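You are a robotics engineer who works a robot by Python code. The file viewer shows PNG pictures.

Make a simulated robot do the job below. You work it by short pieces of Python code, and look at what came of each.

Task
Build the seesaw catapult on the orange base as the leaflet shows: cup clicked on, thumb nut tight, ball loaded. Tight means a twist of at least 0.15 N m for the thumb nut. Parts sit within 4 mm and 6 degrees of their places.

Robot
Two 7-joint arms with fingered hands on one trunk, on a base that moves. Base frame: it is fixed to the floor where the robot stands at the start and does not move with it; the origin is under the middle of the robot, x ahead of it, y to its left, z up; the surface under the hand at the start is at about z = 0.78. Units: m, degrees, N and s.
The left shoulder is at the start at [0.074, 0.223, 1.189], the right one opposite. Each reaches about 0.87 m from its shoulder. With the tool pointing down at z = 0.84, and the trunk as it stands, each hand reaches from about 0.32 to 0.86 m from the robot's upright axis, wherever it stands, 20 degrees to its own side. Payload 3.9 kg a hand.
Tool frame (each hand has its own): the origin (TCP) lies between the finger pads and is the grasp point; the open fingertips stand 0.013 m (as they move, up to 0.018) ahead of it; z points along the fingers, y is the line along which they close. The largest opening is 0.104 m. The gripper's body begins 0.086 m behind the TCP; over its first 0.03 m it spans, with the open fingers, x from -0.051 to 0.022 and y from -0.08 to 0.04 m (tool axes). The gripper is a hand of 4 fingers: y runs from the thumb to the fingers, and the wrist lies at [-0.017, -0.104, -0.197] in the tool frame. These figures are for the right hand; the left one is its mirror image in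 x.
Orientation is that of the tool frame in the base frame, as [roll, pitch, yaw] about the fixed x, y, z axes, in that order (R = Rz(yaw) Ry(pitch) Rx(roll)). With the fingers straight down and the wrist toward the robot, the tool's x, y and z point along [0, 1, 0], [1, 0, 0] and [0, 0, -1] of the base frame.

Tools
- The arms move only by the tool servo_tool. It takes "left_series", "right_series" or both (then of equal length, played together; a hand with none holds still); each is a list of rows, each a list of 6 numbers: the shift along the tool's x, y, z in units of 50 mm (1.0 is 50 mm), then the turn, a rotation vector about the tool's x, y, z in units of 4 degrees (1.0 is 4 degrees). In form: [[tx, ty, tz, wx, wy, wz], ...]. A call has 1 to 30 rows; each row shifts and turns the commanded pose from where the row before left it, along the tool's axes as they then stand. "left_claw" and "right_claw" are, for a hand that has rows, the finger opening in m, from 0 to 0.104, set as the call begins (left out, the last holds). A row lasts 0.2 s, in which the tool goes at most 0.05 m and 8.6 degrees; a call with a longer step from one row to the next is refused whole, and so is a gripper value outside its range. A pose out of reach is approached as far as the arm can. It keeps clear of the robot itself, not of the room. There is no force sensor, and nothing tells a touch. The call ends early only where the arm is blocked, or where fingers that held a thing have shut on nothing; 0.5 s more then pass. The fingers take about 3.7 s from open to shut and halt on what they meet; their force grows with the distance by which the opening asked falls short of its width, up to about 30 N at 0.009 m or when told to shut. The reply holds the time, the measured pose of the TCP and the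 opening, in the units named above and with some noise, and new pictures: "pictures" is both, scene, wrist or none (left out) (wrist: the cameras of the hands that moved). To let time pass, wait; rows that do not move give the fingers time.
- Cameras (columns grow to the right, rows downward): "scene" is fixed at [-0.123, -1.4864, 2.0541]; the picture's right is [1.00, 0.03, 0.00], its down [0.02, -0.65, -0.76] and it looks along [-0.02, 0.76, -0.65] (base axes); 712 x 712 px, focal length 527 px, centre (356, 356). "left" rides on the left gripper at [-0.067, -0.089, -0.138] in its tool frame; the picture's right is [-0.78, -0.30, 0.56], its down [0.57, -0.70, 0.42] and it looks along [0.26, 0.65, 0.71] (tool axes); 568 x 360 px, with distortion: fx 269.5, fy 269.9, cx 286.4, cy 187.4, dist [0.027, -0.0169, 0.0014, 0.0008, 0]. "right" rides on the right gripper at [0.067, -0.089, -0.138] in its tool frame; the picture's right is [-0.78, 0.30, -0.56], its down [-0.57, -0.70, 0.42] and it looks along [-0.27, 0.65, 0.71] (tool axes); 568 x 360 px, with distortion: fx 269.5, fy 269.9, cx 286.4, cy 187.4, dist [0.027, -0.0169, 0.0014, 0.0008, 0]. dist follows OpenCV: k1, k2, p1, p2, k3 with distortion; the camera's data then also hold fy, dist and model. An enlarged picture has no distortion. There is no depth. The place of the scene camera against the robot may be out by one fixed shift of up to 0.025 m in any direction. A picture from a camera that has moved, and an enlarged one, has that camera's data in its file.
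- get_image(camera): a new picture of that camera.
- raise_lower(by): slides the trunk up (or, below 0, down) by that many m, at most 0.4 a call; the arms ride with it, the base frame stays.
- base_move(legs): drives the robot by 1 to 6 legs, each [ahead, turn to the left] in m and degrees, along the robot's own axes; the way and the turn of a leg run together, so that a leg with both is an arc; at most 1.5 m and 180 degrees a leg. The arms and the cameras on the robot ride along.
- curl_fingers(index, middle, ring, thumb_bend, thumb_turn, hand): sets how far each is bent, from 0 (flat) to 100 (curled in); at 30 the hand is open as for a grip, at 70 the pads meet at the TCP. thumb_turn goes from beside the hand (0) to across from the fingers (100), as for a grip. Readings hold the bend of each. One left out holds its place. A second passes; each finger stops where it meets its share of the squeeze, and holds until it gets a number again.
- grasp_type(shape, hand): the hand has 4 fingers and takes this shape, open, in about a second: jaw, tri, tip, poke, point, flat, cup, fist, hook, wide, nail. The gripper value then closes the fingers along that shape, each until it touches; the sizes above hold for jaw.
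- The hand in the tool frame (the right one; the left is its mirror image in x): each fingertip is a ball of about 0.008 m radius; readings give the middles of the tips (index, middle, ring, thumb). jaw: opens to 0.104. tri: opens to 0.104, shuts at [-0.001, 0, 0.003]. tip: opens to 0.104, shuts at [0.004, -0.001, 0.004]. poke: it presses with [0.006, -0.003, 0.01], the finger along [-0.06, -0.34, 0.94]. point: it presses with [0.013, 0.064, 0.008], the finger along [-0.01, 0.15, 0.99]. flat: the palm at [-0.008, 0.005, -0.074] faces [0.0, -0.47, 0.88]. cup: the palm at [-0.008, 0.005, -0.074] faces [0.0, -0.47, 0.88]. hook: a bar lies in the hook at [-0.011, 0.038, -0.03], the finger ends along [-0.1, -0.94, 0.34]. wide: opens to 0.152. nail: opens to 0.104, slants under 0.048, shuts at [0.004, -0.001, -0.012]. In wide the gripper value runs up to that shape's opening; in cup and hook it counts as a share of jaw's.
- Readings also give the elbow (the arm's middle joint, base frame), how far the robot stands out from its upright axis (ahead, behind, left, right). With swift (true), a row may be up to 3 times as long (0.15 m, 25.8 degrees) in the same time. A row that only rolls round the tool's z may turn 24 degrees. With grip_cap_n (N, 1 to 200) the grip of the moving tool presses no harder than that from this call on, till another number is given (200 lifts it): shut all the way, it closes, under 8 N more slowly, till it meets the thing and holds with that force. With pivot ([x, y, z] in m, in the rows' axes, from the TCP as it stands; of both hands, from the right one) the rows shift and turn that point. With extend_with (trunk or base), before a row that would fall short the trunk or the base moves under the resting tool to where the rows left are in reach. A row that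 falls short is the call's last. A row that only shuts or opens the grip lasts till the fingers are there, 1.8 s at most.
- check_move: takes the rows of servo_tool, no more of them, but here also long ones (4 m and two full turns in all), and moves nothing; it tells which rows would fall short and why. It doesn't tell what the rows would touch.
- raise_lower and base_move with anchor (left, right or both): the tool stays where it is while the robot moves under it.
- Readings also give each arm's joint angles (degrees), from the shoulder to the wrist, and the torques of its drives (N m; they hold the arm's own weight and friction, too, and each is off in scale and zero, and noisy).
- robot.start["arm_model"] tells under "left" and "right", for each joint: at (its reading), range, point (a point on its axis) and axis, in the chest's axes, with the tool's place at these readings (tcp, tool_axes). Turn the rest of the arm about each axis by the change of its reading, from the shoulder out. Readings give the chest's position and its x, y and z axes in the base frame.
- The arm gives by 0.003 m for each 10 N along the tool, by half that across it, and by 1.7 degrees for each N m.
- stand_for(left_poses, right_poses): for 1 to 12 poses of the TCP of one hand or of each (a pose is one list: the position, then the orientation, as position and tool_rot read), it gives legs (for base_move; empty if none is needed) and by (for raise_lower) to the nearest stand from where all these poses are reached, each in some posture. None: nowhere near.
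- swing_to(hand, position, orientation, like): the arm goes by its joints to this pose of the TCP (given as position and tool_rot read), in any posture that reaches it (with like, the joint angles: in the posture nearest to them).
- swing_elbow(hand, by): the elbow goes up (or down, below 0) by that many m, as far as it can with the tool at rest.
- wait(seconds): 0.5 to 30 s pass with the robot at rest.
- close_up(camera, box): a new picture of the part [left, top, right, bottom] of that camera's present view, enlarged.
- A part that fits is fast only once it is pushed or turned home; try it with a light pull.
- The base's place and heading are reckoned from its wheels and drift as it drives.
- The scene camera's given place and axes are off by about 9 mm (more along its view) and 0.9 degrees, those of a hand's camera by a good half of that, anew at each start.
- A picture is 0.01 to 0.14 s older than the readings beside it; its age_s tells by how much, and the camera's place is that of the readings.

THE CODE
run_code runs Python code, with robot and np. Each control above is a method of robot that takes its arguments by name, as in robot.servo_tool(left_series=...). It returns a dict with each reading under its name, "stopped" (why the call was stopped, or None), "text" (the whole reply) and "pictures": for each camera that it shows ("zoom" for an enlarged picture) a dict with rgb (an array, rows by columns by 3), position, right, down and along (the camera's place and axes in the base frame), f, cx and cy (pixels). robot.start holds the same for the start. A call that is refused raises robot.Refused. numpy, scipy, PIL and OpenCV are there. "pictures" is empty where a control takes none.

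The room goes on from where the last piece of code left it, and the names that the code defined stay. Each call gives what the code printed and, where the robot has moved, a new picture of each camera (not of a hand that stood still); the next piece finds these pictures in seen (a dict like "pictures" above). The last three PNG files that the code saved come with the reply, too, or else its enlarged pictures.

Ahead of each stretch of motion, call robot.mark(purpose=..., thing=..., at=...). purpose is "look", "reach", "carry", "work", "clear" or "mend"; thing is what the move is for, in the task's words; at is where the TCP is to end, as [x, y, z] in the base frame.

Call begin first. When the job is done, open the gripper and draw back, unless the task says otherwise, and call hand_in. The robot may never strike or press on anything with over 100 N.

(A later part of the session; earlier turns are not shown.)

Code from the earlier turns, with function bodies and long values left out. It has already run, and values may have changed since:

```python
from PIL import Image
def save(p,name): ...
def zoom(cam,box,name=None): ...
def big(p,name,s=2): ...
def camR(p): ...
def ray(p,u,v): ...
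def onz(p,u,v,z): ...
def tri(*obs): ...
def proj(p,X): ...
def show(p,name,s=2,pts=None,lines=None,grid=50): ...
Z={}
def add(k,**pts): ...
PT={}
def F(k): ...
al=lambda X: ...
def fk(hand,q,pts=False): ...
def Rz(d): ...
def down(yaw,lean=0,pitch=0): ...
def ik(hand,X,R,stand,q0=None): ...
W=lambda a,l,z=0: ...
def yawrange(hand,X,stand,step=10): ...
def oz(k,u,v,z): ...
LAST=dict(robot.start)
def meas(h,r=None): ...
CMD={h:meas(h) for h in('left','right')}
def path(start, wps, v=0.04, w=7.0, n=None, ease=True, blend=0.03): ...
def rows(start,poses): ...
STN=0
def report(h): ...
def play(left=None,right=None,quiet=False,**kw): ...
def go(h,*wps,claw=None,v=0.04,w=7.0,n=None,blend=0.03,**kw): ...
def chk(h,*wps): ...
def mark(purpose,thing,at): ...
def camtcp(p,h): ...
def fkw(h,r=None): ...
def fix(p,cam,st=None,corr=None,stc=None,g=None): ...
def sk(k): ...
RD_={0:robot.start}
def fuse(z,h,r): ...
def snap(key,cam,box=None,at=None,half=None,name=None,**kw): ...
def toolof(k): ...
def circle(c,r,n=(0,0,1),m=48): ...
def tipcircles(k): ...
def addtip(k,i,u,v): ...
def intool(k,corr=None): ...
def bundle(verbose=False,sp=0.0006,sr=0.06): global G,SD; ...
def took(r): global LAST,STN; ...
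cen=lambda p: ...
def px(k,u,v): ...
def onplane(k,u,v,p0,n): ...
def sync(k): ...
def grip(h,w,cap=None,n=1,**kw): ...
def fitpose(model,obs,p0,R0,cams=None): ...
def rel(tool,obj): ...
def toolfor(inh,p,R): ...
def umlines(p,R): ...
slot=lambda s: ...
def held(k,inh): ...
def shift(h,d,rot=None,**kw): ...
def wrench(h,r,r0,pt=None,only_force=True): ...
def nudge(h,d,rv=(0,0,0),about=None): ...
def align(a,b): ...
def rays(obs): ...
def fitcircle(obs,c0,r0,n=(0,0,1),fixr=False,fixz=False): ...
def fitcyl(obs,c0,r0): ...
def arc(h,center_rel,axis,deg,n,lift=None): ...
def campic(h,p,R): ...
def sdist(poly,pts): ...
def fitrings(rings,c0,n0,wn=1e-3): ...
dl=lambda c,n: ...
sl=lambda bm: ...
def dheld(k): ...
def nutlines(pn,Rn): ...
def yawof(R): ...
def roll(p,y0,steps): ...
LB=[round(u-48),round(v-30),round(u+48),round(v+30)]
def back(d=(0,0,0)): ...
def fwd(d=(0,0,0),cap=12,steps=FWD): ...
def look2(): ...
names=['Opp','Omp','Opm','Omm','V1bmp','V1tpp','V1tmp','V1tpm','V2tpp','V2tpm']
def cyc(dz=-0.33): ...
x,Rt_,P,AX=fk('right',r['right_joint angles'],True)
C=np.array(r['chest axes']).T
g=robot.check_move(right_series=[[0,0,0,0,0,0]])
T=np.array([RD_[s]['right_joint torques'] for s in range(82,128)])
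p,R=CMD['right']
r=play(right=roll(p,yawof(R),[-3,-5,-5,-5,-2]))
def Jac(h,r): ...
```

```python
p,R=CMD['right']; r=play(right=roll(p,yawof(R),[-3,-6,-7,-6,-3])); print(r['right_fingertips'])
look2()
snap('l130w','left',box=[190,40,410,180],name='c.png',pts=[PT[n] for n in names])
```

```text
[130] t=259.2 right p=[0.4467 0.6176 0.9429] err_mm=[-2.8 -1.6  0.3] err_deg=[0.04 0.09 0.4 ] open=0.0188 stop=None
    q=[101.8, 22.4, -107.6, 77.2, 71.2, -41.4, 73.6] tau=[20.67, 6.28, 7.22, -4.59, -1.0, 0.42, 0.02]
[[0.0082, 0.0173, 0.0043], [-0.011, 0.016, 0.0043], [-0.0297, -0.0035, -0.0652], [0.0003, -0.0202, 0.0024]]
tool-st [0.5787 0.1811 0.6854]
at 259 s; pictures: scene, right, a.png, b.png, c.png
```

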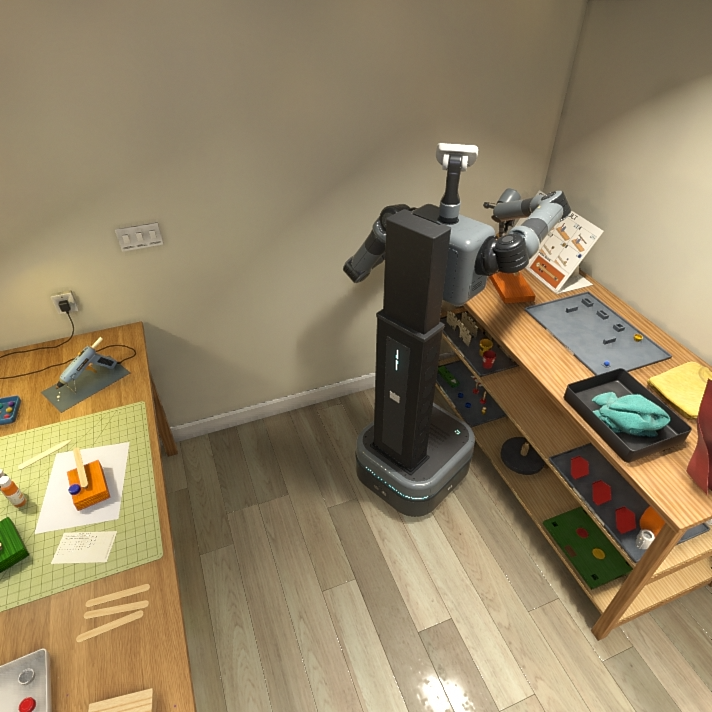

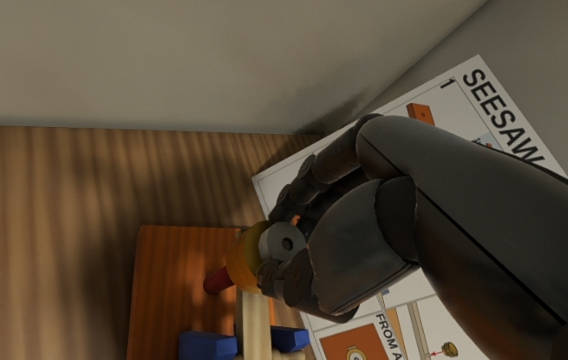

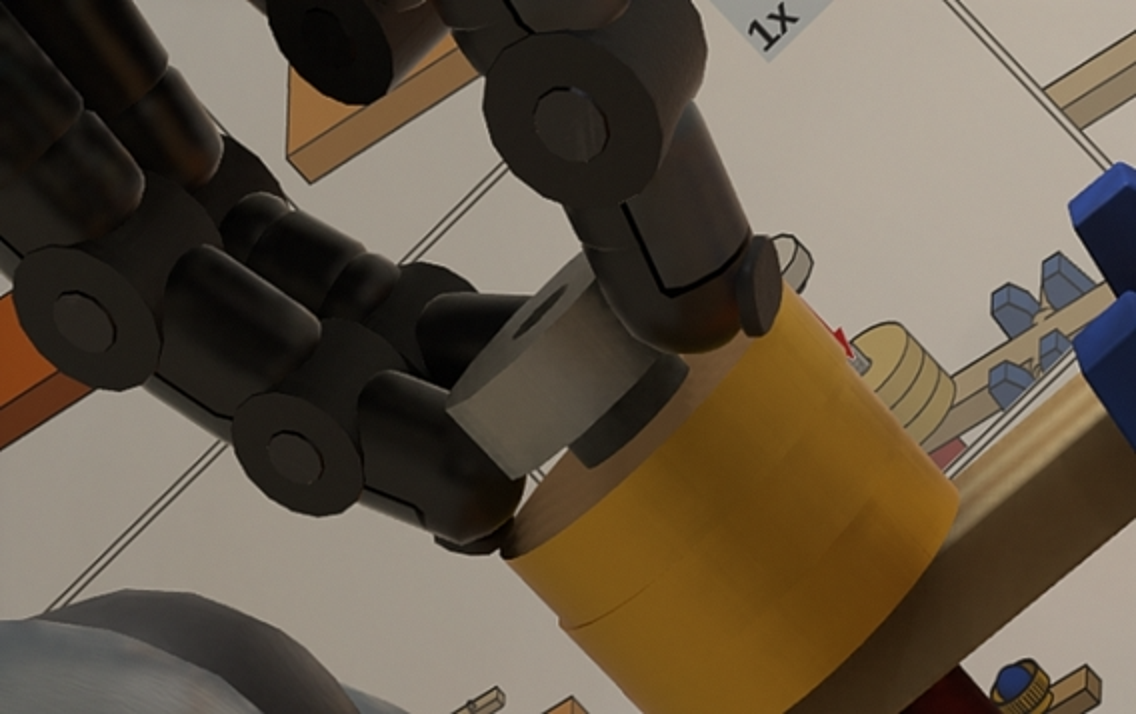

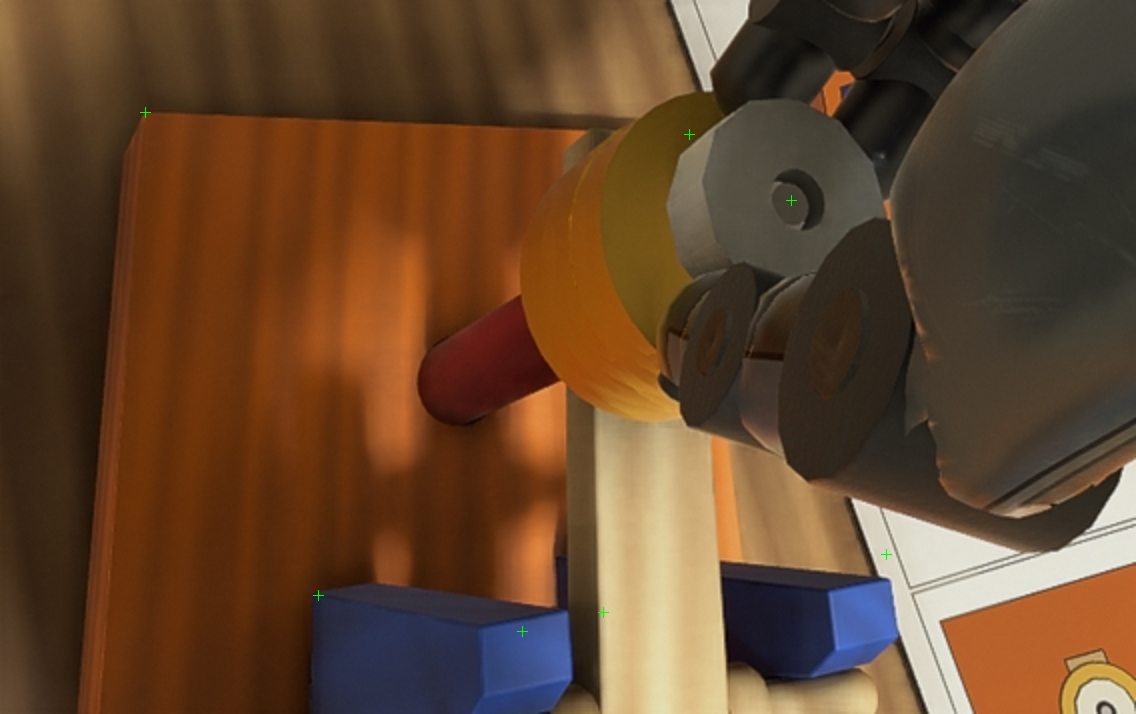

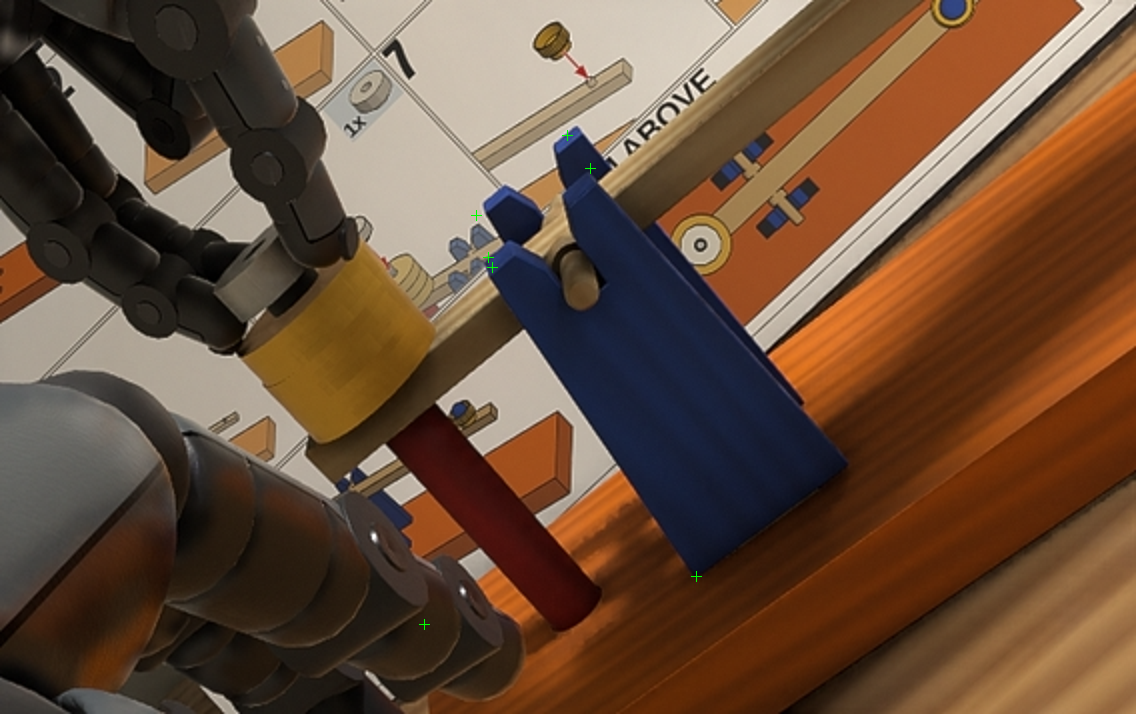

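```python
for steps in ([-4,-7,-7,-7,-3],[-4,-7,-7,-6,-3]):
    p,R=CMD['right']; r=play(right=roll(p,yawof(R),steps)); print(r['right_fingertips'])
    if r['right_joint torques'][6]>0.15: break
look2()
snap('l%dw'%STN,'left',box=[190,40,410,180],name='c.png',pts=[PT[n] for n in names])
```

```text
[131] t=260.6 right p=[0.4471 0.6175 0.9428] err_mm=[-2.4 -1.7  0.2] err_deg=[ 0.22  0.05 -0.1 ] open=0.0189 stop=None
    q=[103.1, 14.1, -107.5, 70.9, 72.5, -59.8, 98.5] tau=[19.77, 6.99, 6.6, -4.63, -1.09, -0.01, -0.01]
[[0.0082, 0.0173, 0.0043], [-0.011, 0.016, 0.0043], [-0.0297, -0.0035, -0.0652], [0.0003, -0.0202, 0.0024]]
[132] t=262.2 right p=[0.4467 0.6175 0.9428] err_mm=[-2.8 -1.7  0.2] err_deg=[0.17 0.14 0.5 ] open=0.0189 stop=None
    q=[102.1, 1.5, -106.1, 52.6, 81.2, -76.4, 111.2] tau=[19.76, 7.32, 4.64, -4.59, -1.12, -0.25, -0.01]
[[0.0082, 0.0173, 0.0043], [-0.0111, 0.0162, 0.0034], [-0.0297, -0.0035, -0.0652], [0.0003, -0.0202, 0.0024]]
tool-st [1.247  0.1211 0.3976]
at 262 s; pictures: scene, right, a.png, b.png, c.png
```

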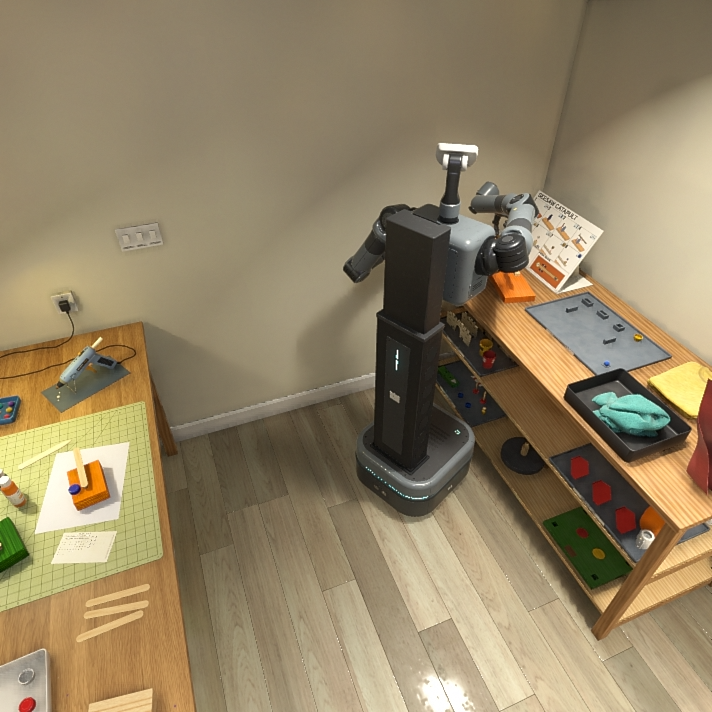

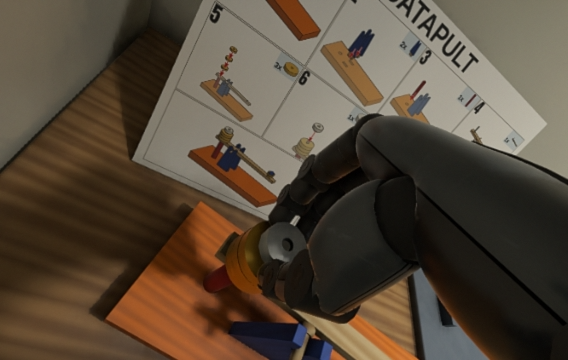

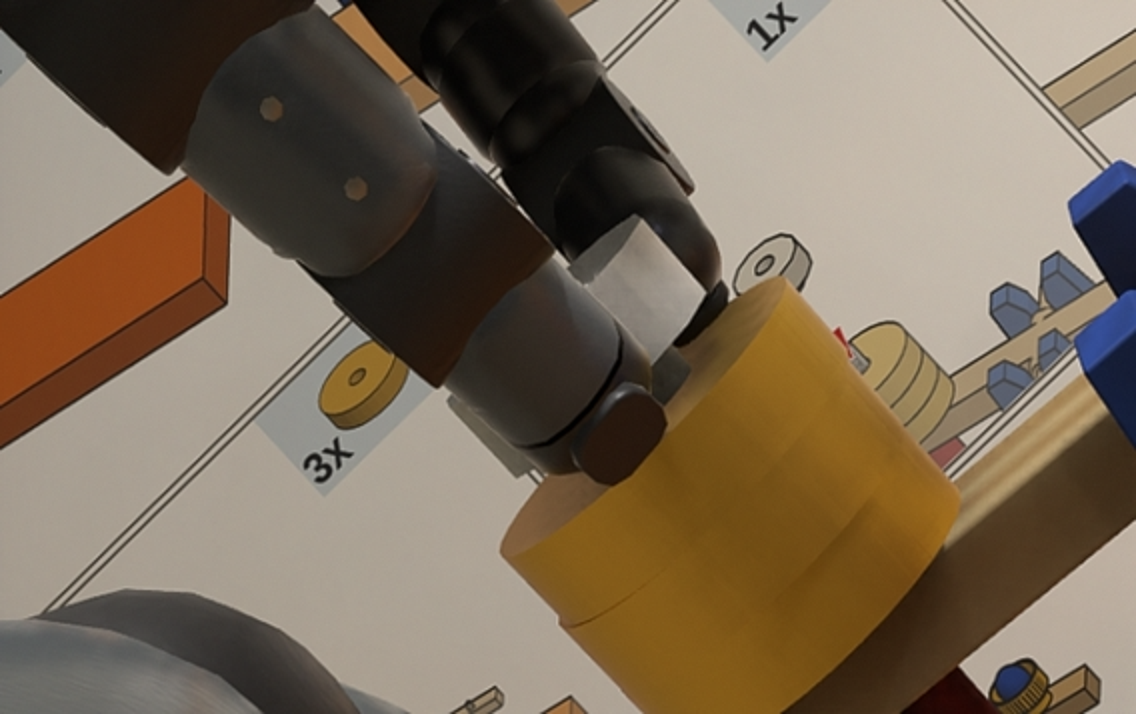

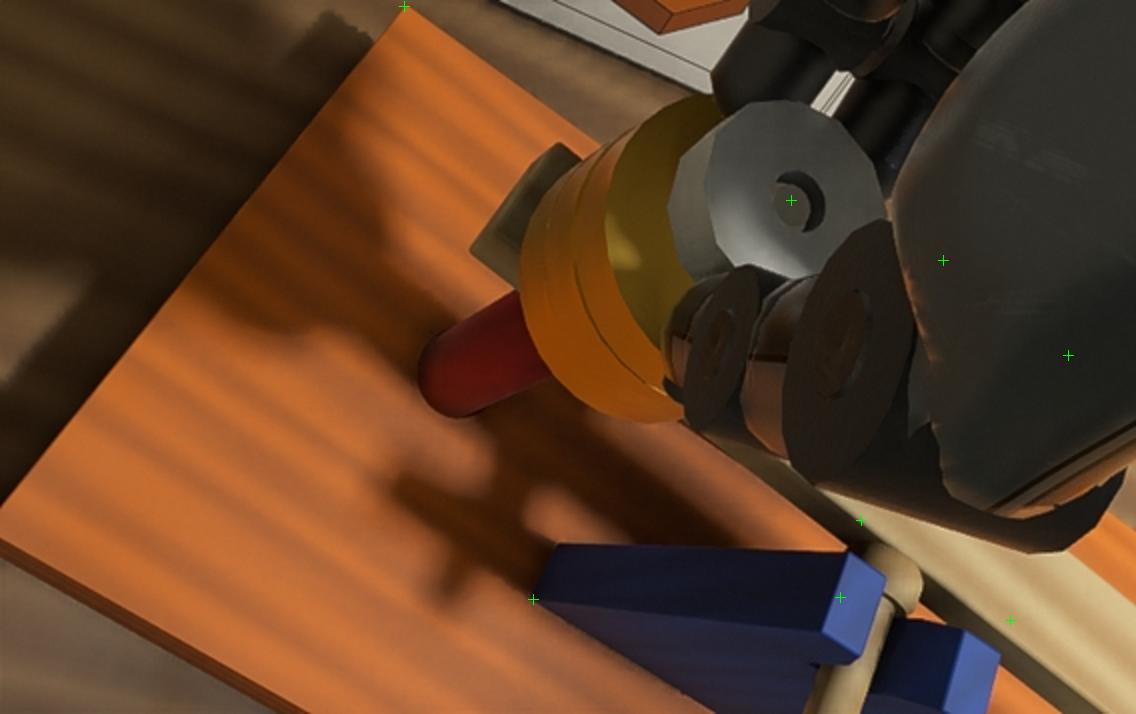

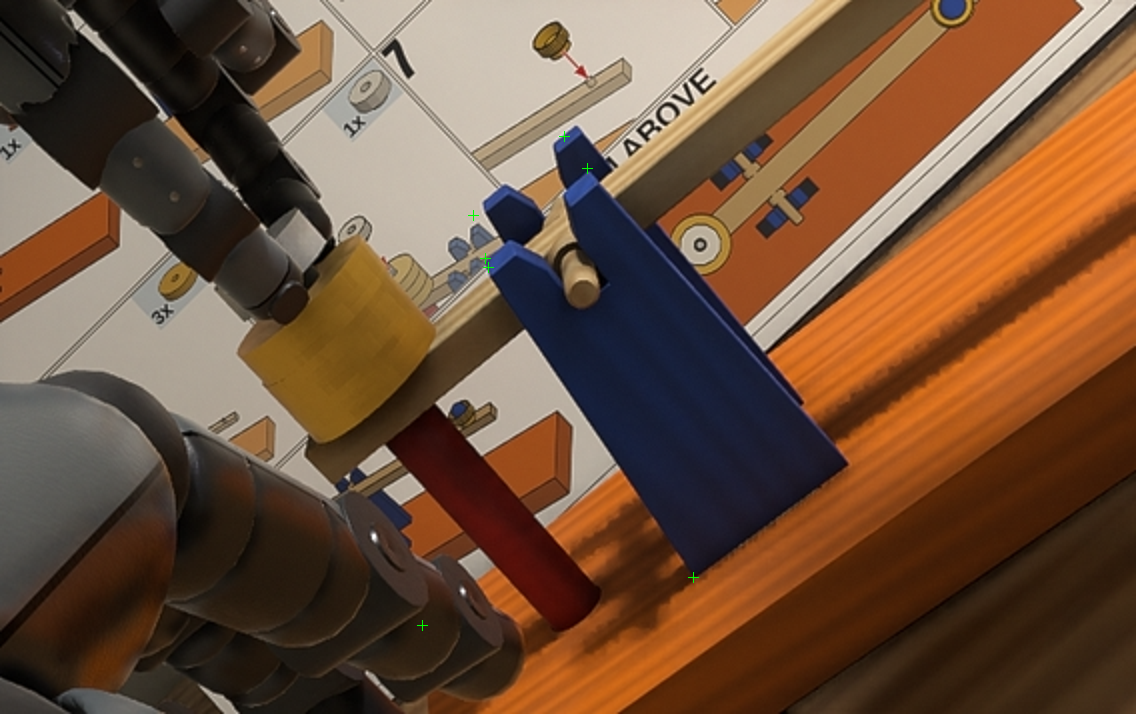

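```python
back((-0.3,0,0.0))
look2(); snap('l%dz'%STN,'left',box=[216,72,278,112],name='c.png')
```

```text
[134] t=266.5 right p=[0.4466 0.6156 0.944 ] err_mm=[-2.6 -3.6  1.4] err_deg=[0.15 0.13 0.1 ] open=0.0389 stop=None
    q=[86.7, 12.8, -72.3, 42.3, 112.4, -59.3, -46.3] tau=[20.65, 4.56, 5.66, -0.19, -0.23, 0.53, -0.01]
tool-st [ 0.9044 -0.7805  1.2239]
at 267 s; pictures: scene, right, a.png, b.png, c.png
```

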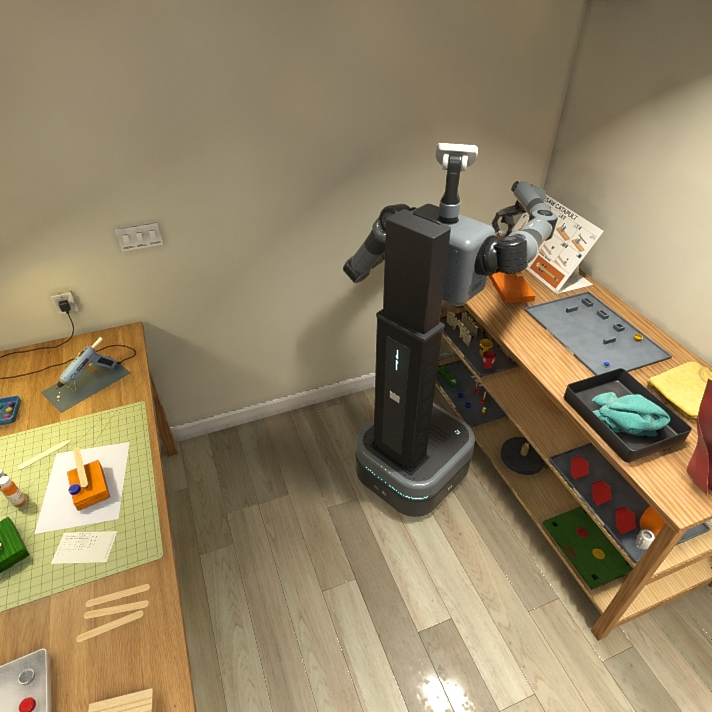

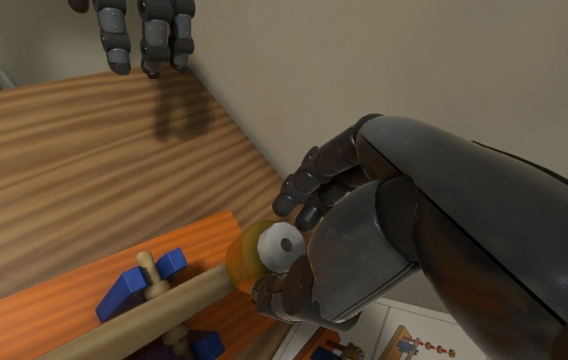

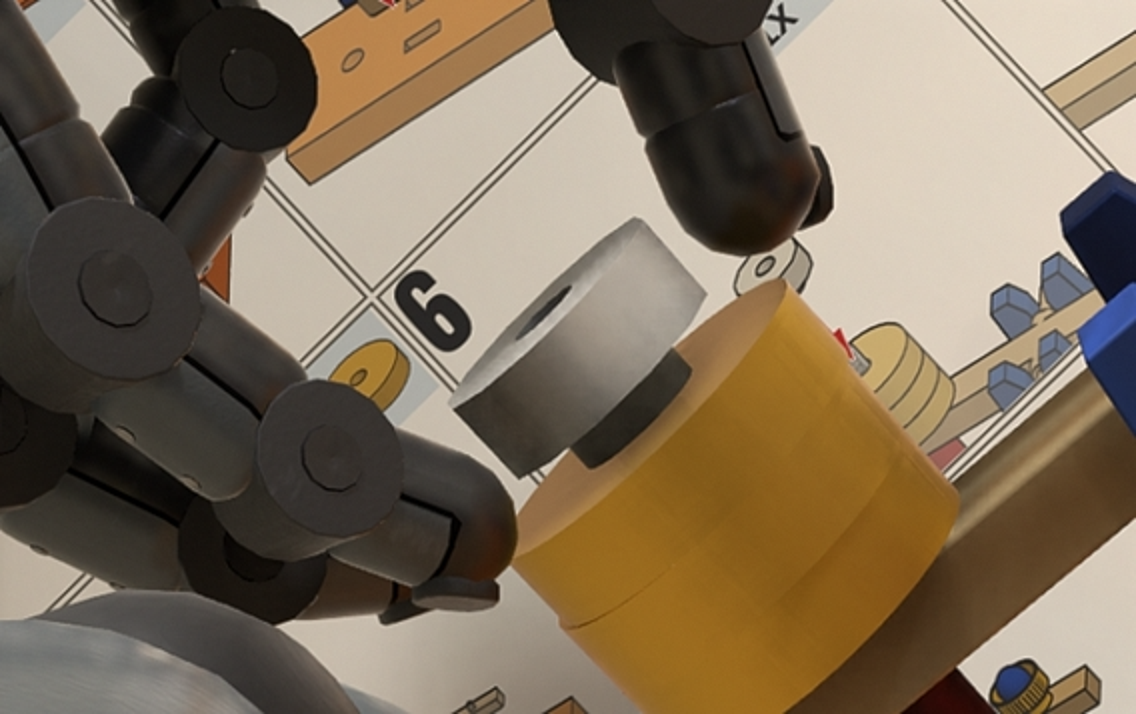

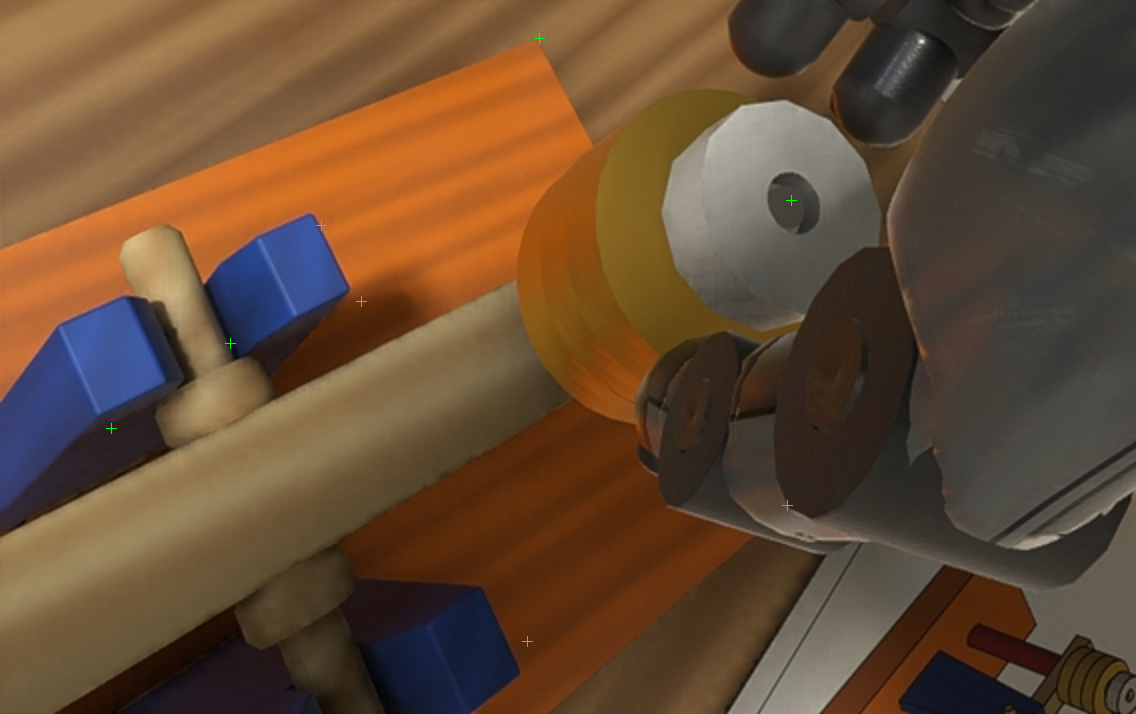

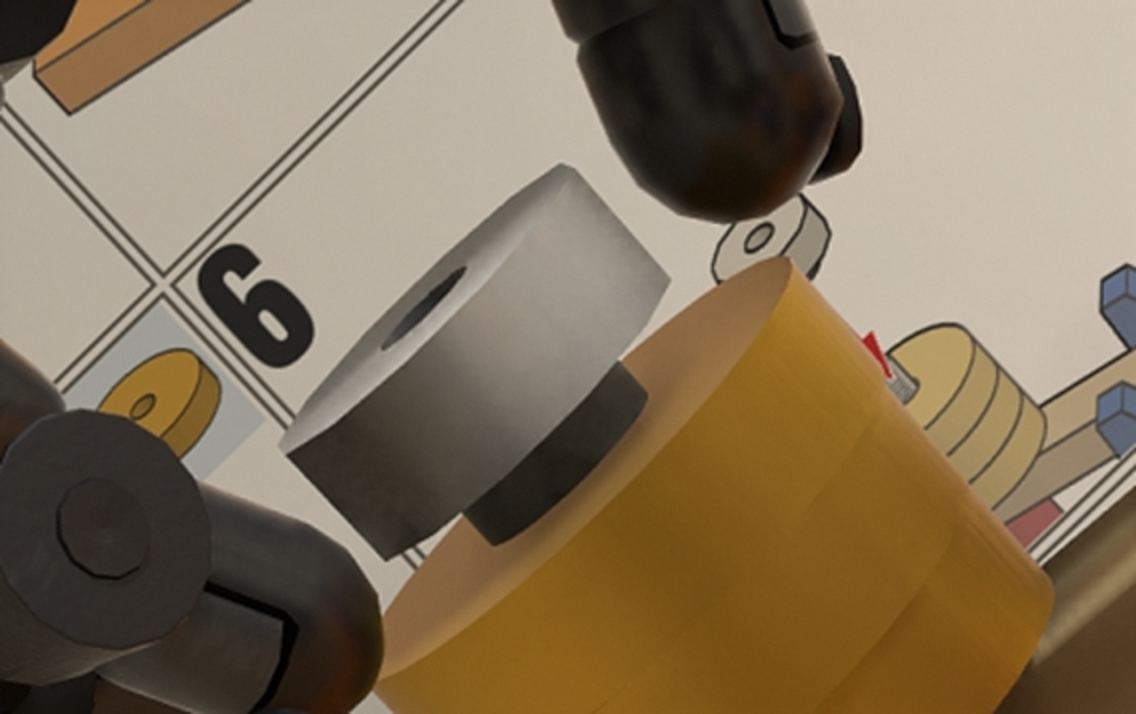

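```python
ra=grip('right',0.0,cap=22)
snap('r%d'%STN,'right',box=[110,200,362,360])
for steps in ([-4,-7,-7,-7,-3],[-4,-7,-7,-7,-3],[-4,-8,-9,-8,-3],[-4,-8,-9,-8,-3]):
    p,R=CMD['right']; r=play(right=roll(p,yawof(R),steps)); print(r['right_fingertips'])
    snap('r%d'%STN,'right',box=[110,200,362,360])
    if r['right_joint torques'][6]>0.07: break
look2()
snap('l%dw'%STN,'left',box=[190,40,410,180],name='c.png',pts=[PT[n] for n in names])
```

```text
[135] t=268.2 right p=[0.4469 0.6161 0.9443] err_mm=[-2.3 -3.1  1.7] err_deg=[ 0.15  0.13 -0.  ] open=0.0185 stop=None
    q=[86.7, 12.6, -72.2, 41.8, 112.4, -59.4, -46.5] tau=[19.97, 5.43, 5.23, -0.73, -0.32, 0.51, -0.11]
    tips [[0.0077, 0.017, 0.0046], [-0.0111, 0.0167, 0.0033], [-0.0305, -0.0069, -0.0593], [-0.0009, -0.0223, 0.0029]]
[136] t=269.7 right p=[0.447  0.6159 0.9445] err_mm=[-2.2 -3.3  1.9] err_deg=[0.29 0.07 0.4 ] open=0.016 stop=None
    q=[92.3, 24.5, -91.6, 68.5, 97.4, -37.6, 5.9] tau=[19.48, 5.43, 7.83, -2.56, -0.52, 0.69, -0.02]
[[0.0077, 0.017, 0.0046], [-0.0107, 0.0158, 0.0044], [-0.03, -0.0042, -0.0644], [-0.0009, -0.0223, 0.0029]]
[137] t=271.2 right p=[0.4469 0.6158 0.9425] err_mm=[-2.3 -3.4 -0.1] err_deg=[0.36 0.22 0.5 ] open=0.0159 stop=None
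    q=[100.1, 24.1, -105.8, 77.0, 74.1, -36.9, 61.2] tau=[19.12, 5.81, 7.55, -3.87, -0.55, 0.42, 0.02]
[[0.0078, 0.0166, 0.0048], [-0.0118, 0.015, 0.0026], [-0.03, -0.0042, -0.0644], [-0.0016, -0.0205, 0.0031]]
[138] t=272.5 right p=[0.4466 0.6163 0.9427] err_mm=[-2.6 -2.9  0.1] err_deg=[0.36 0.21 0.4 ] open=0.0164 stop=None
    q=[102.0, 16.2, -106.4, 72.7, 70.1, -57.0, 94.4] tau=[18.19, 5.7, 6.12, -4.7, -0.64, -0.14, 0.01]
[[0.0085, 0.0147, 0.0047], [-0.0112, 0.0158, 0.0033], [-0.03, -0.0042, -0.0644], [0.0009, -0.0211, 0.0028]]
[139] t=273.9 right p=[0.4471 0.6184 0.9434] err_mm=[-2.1 -0.8  0.8] err_deg=[ 0.16 -0.27  0.3 ] open=0.0163 stop=None
    q=[101.1, 1.1, -104.7, 51.6, 79.3, -77.4, 110.9] tau=[18.09, 5.14, 4.59, -4.07, -0.42, -0.51, 0.08]
[[0.0085, 0.0147, 0.0047], [-0.0109, 0.0186, 0.0034], [-0.03, -0.0042, -0.0644], [-0.0025, -0.0202, 0.0031]]
tool-st [1.2509 1.4055 1.731 ]
at 274 s; pictures: scene, right, a.png, b.png, c.png
```

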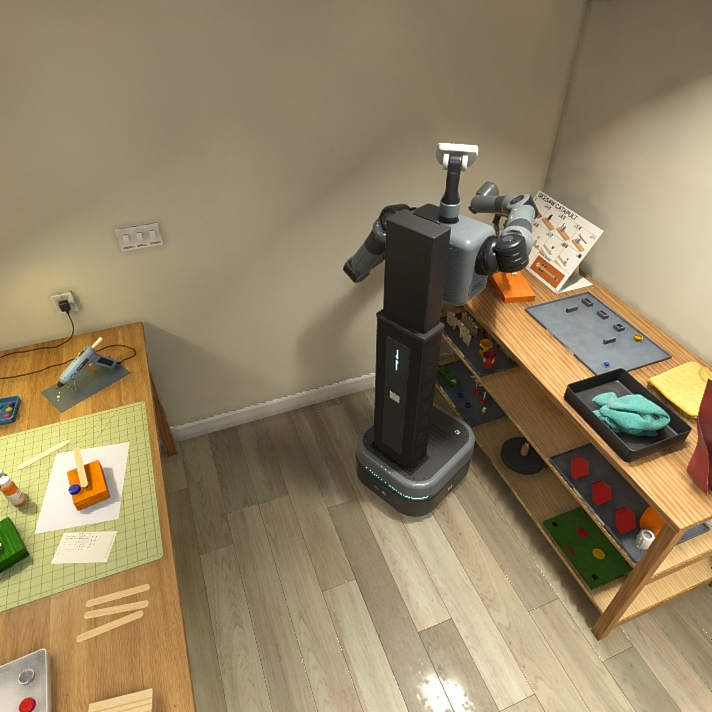

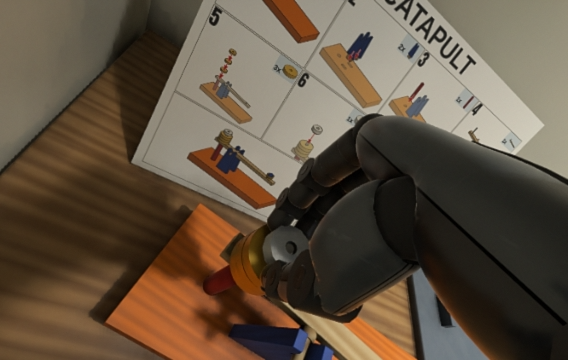

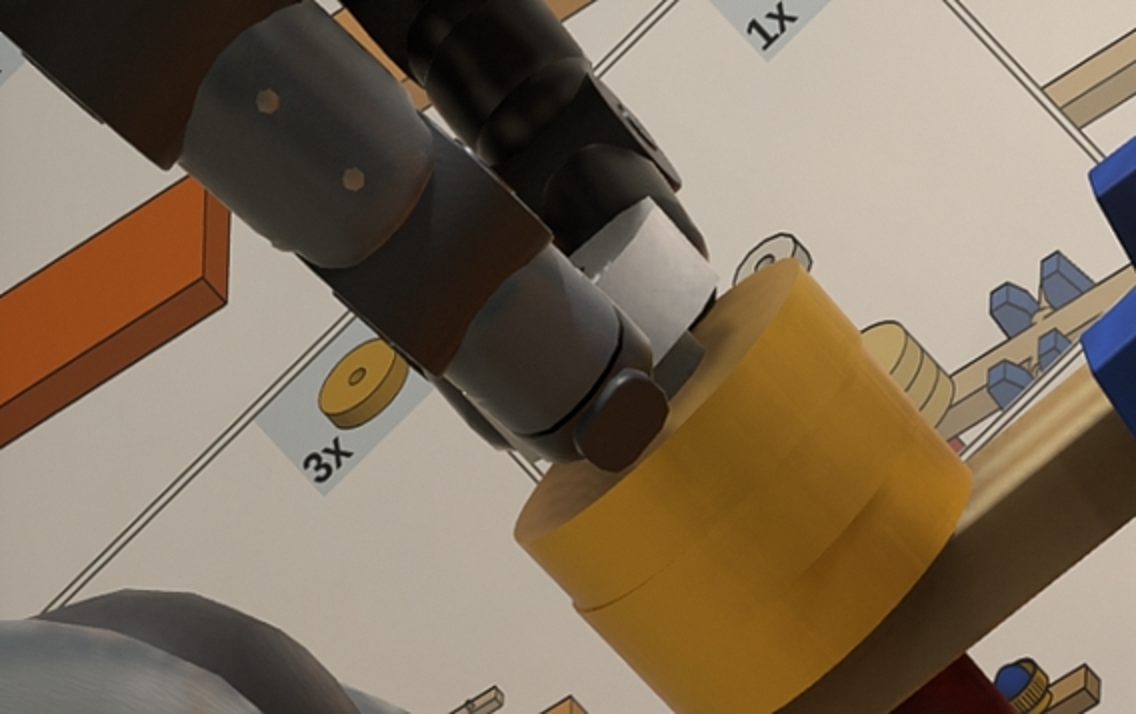

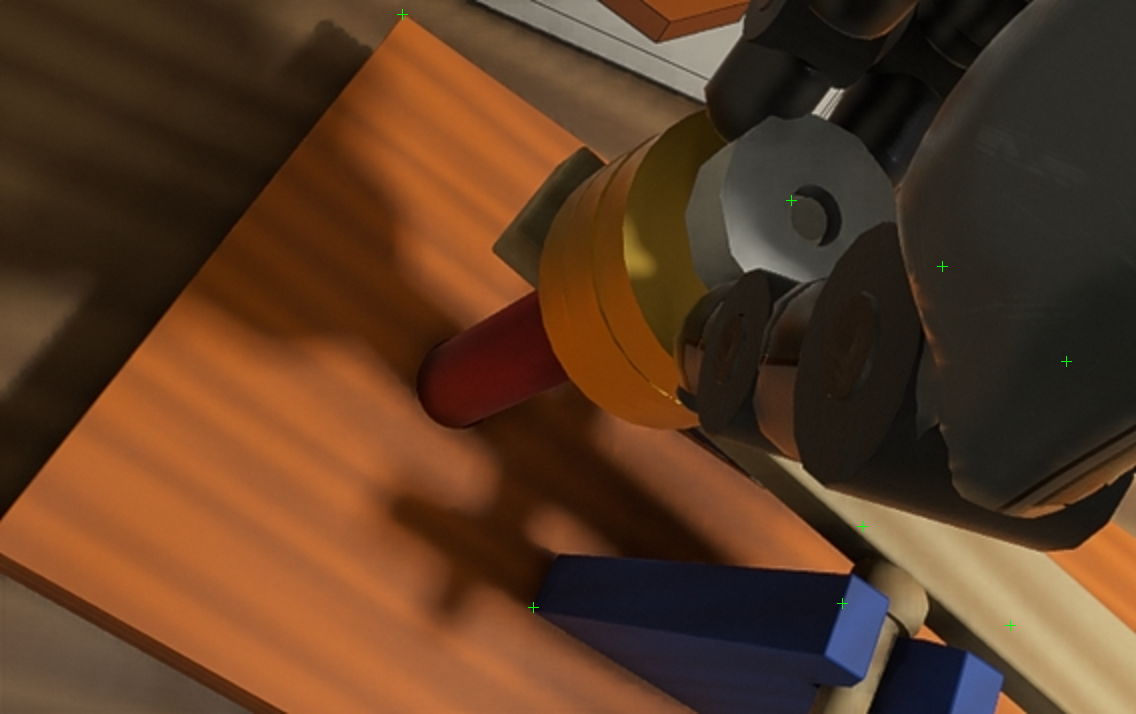

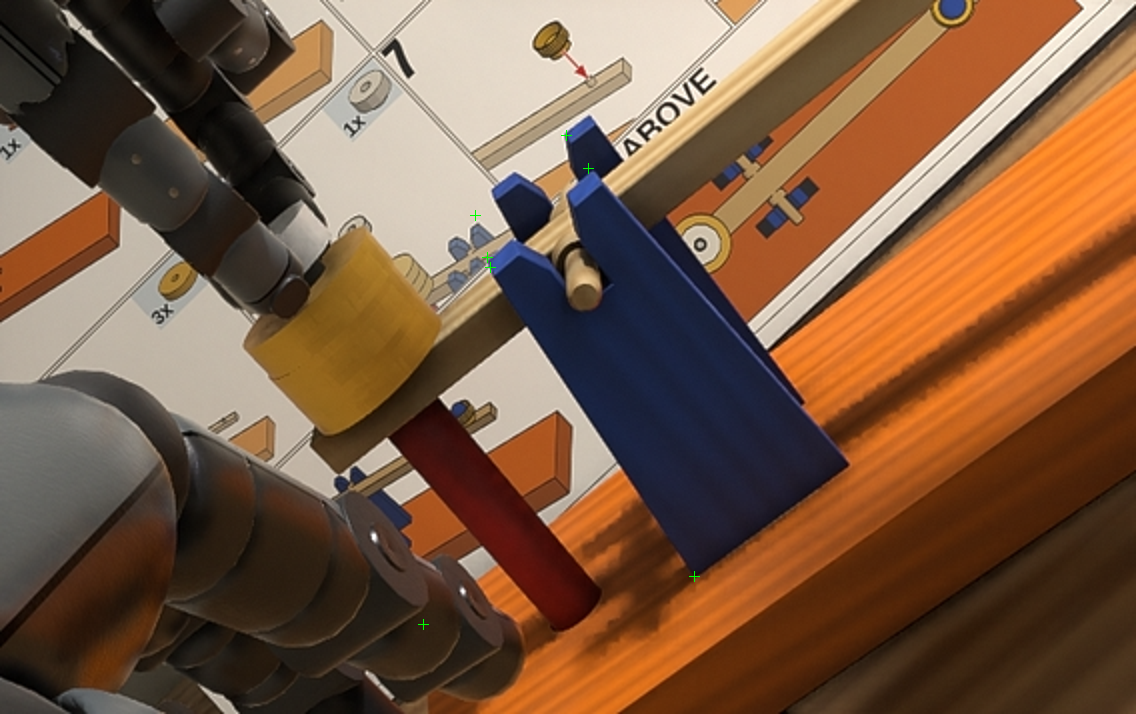

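```python
ims=[]
for k in ['r134','r135','r136','r137','r138','r139']:
    im=Image.fromarray(Z[k]['rgb']); im=im.resize((im.width*2,im.height*2),Image.BICUBIC).crop((630,60,930,360)).resize((450,450),Image.BICUBIC); ims.append(np.array(im))
Image.fromarray(np.vstack([np.hstack(ims[:3]),np.hstack(ims[3:])])).save('a.png')
ims=[]
for k in ['r135','r136','r137','r138']:
    show(F(k),'t.png',1.2,pts=[PT[n] for n in names]); ims.append(np.array(Image.open('t.png')))
Image.fromarray(np.vstack([np.hstack(ims[:2]),np.hstack(ims[2:])])).save('b.png')
snap('l139f','left',name='c.png',pts=[PT[n] for n in names])
```

```text
at 274 s; pictures: t.png, b.png, c.png
```

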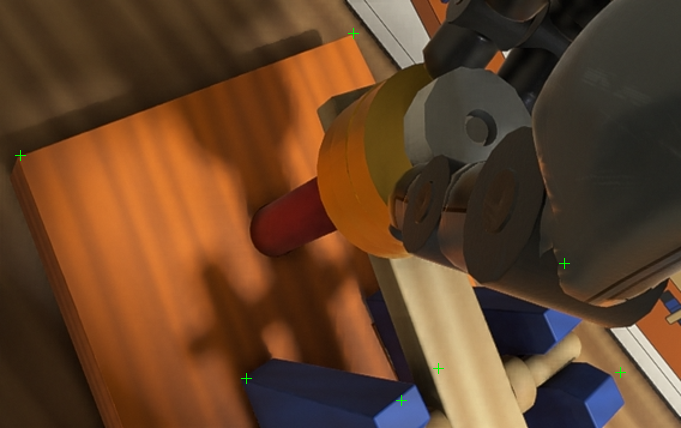

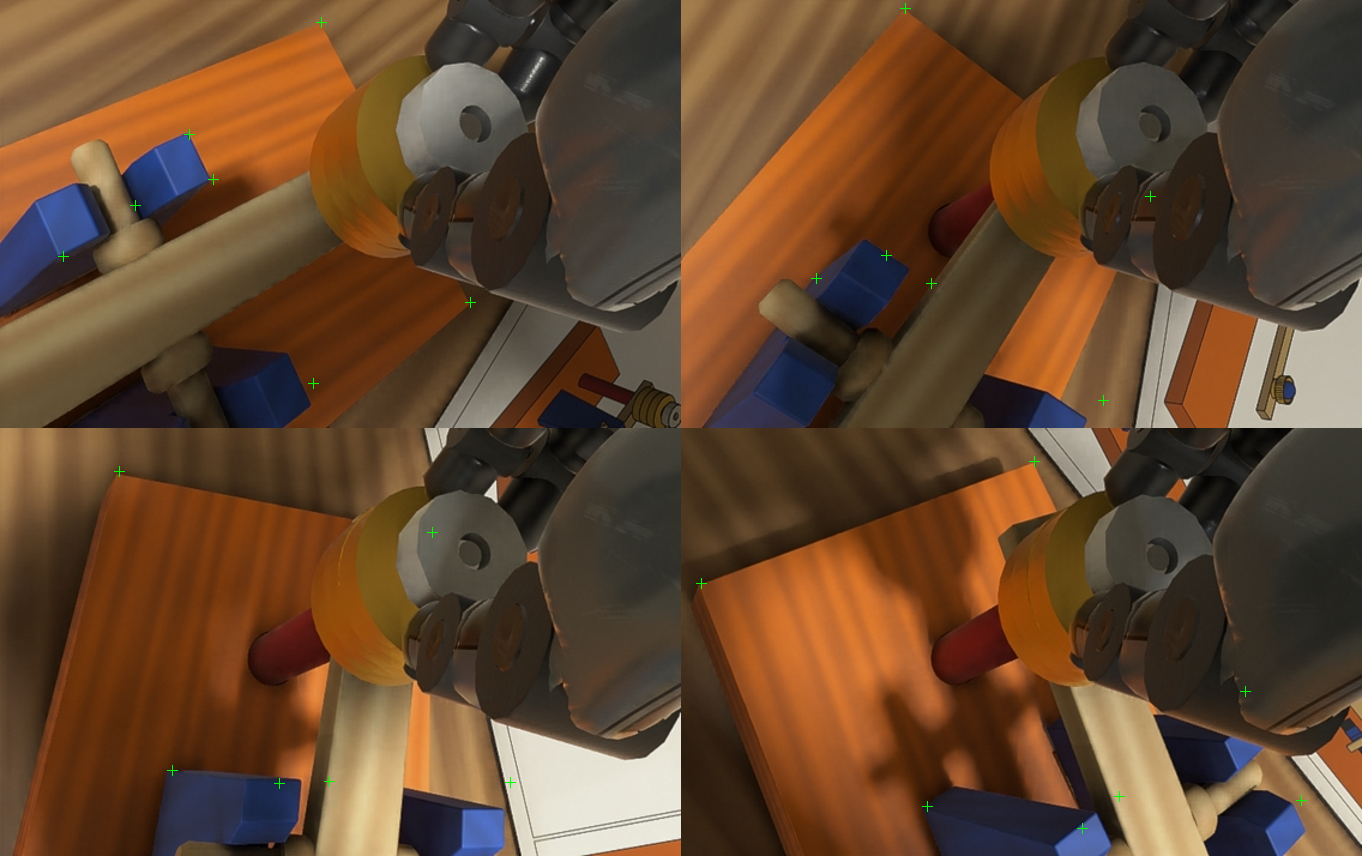

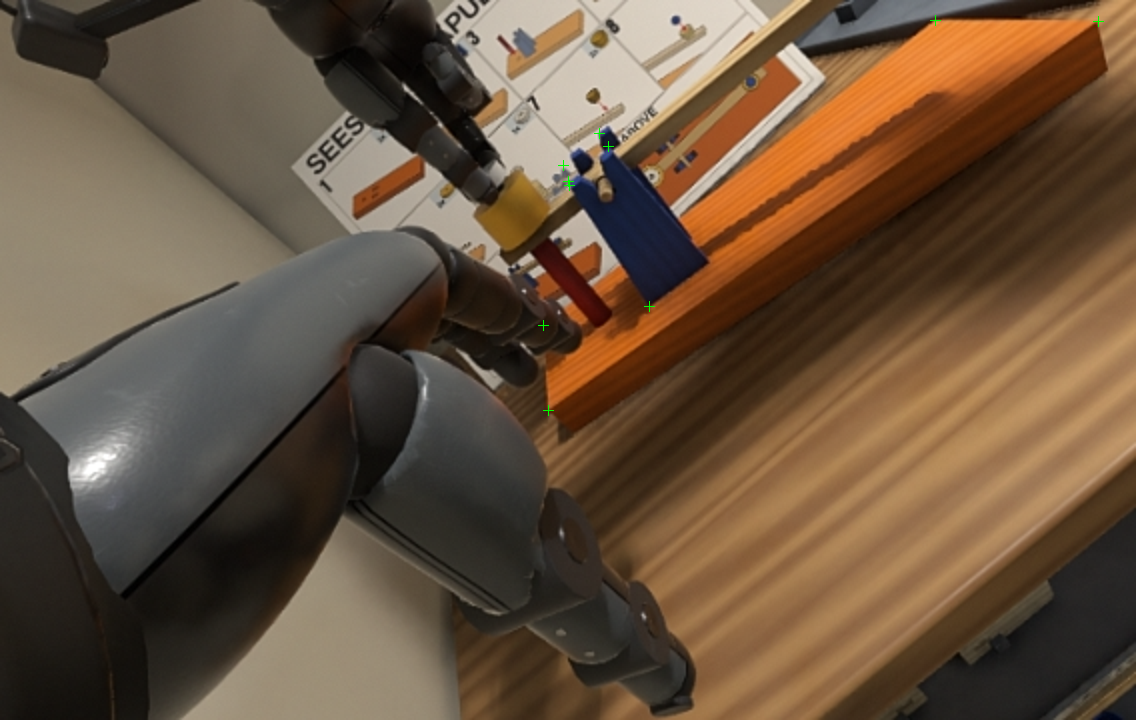

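```python
ims=[]
for k in ['r134','r135','r136','r137','r138','r139']:
    im=Image.fromarray(Z[k]['rgb']); im=im.resize((im.width*2,im.height*2),Image.BICUBIC).crop((630,60,930,360)).resize((450,450),Image.BICUBIC); a=np.array(im).astype(float); ims.append((255*(a/255)**0.7).astype(np.uint8))
Image.fromarray(np.vstack([np.hstack(ims[:3]),np.hstack(ims[3:])])).save('a.png')
print(Jac('right',LAST).round(3))
base=np.array([RD_[s]['right_joint torques'] for s in (109,113,117,121,125,133)]); print(base, base.mean(0), np.array(LAST['right_joint torques'])-base.mean(0))
```

```text
[[-0.03   0.233  0.574  0.712 -0.637  0.295]
 [ 0.627 -0.038  0.232  0.344 -0.05  -0.938]
 [-0.307  0.118  0.129  0.391  0.916  0.094]
 [-0.353 -0.113 -0.215 -0.55   0.15   0.822]
 [-0.111 -0.107 -0.144 -0.336  0.861 -0.382]
 [-0.121  0.184 -0.025  0.65   0.505  0.568]
 [ 0.006  0.037  0.01   0.592  0.132 -0.795]]
[[18.89  6.56  4.56 -4.62 -1.09 -0.03  0.01]
 [18.42  6.93  4.31 -5.13 -1.08 -0.09 -0.01]
 [18.9   6.74  4.43 -4.71 -1.15 -0.07 -0.03]
 [18.99  6.68  4.46 -4.61 -1.09 -0.05 -0.01]
 [18.56  7.05  4.16 -5.   -1.07 -0.11 -0.01]
 [18.67  6.54  4.26 -4.93 -1.09 -0.05 -0.03]] [18.7383  6.75    4.3633 -4.8333 -1.095  -0.0667 -0.0133] [-0.6483 -1.61    0.2267  0.7633  0.675  -0.4433  0.0933]
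at 274 s; pictures: a.png
```

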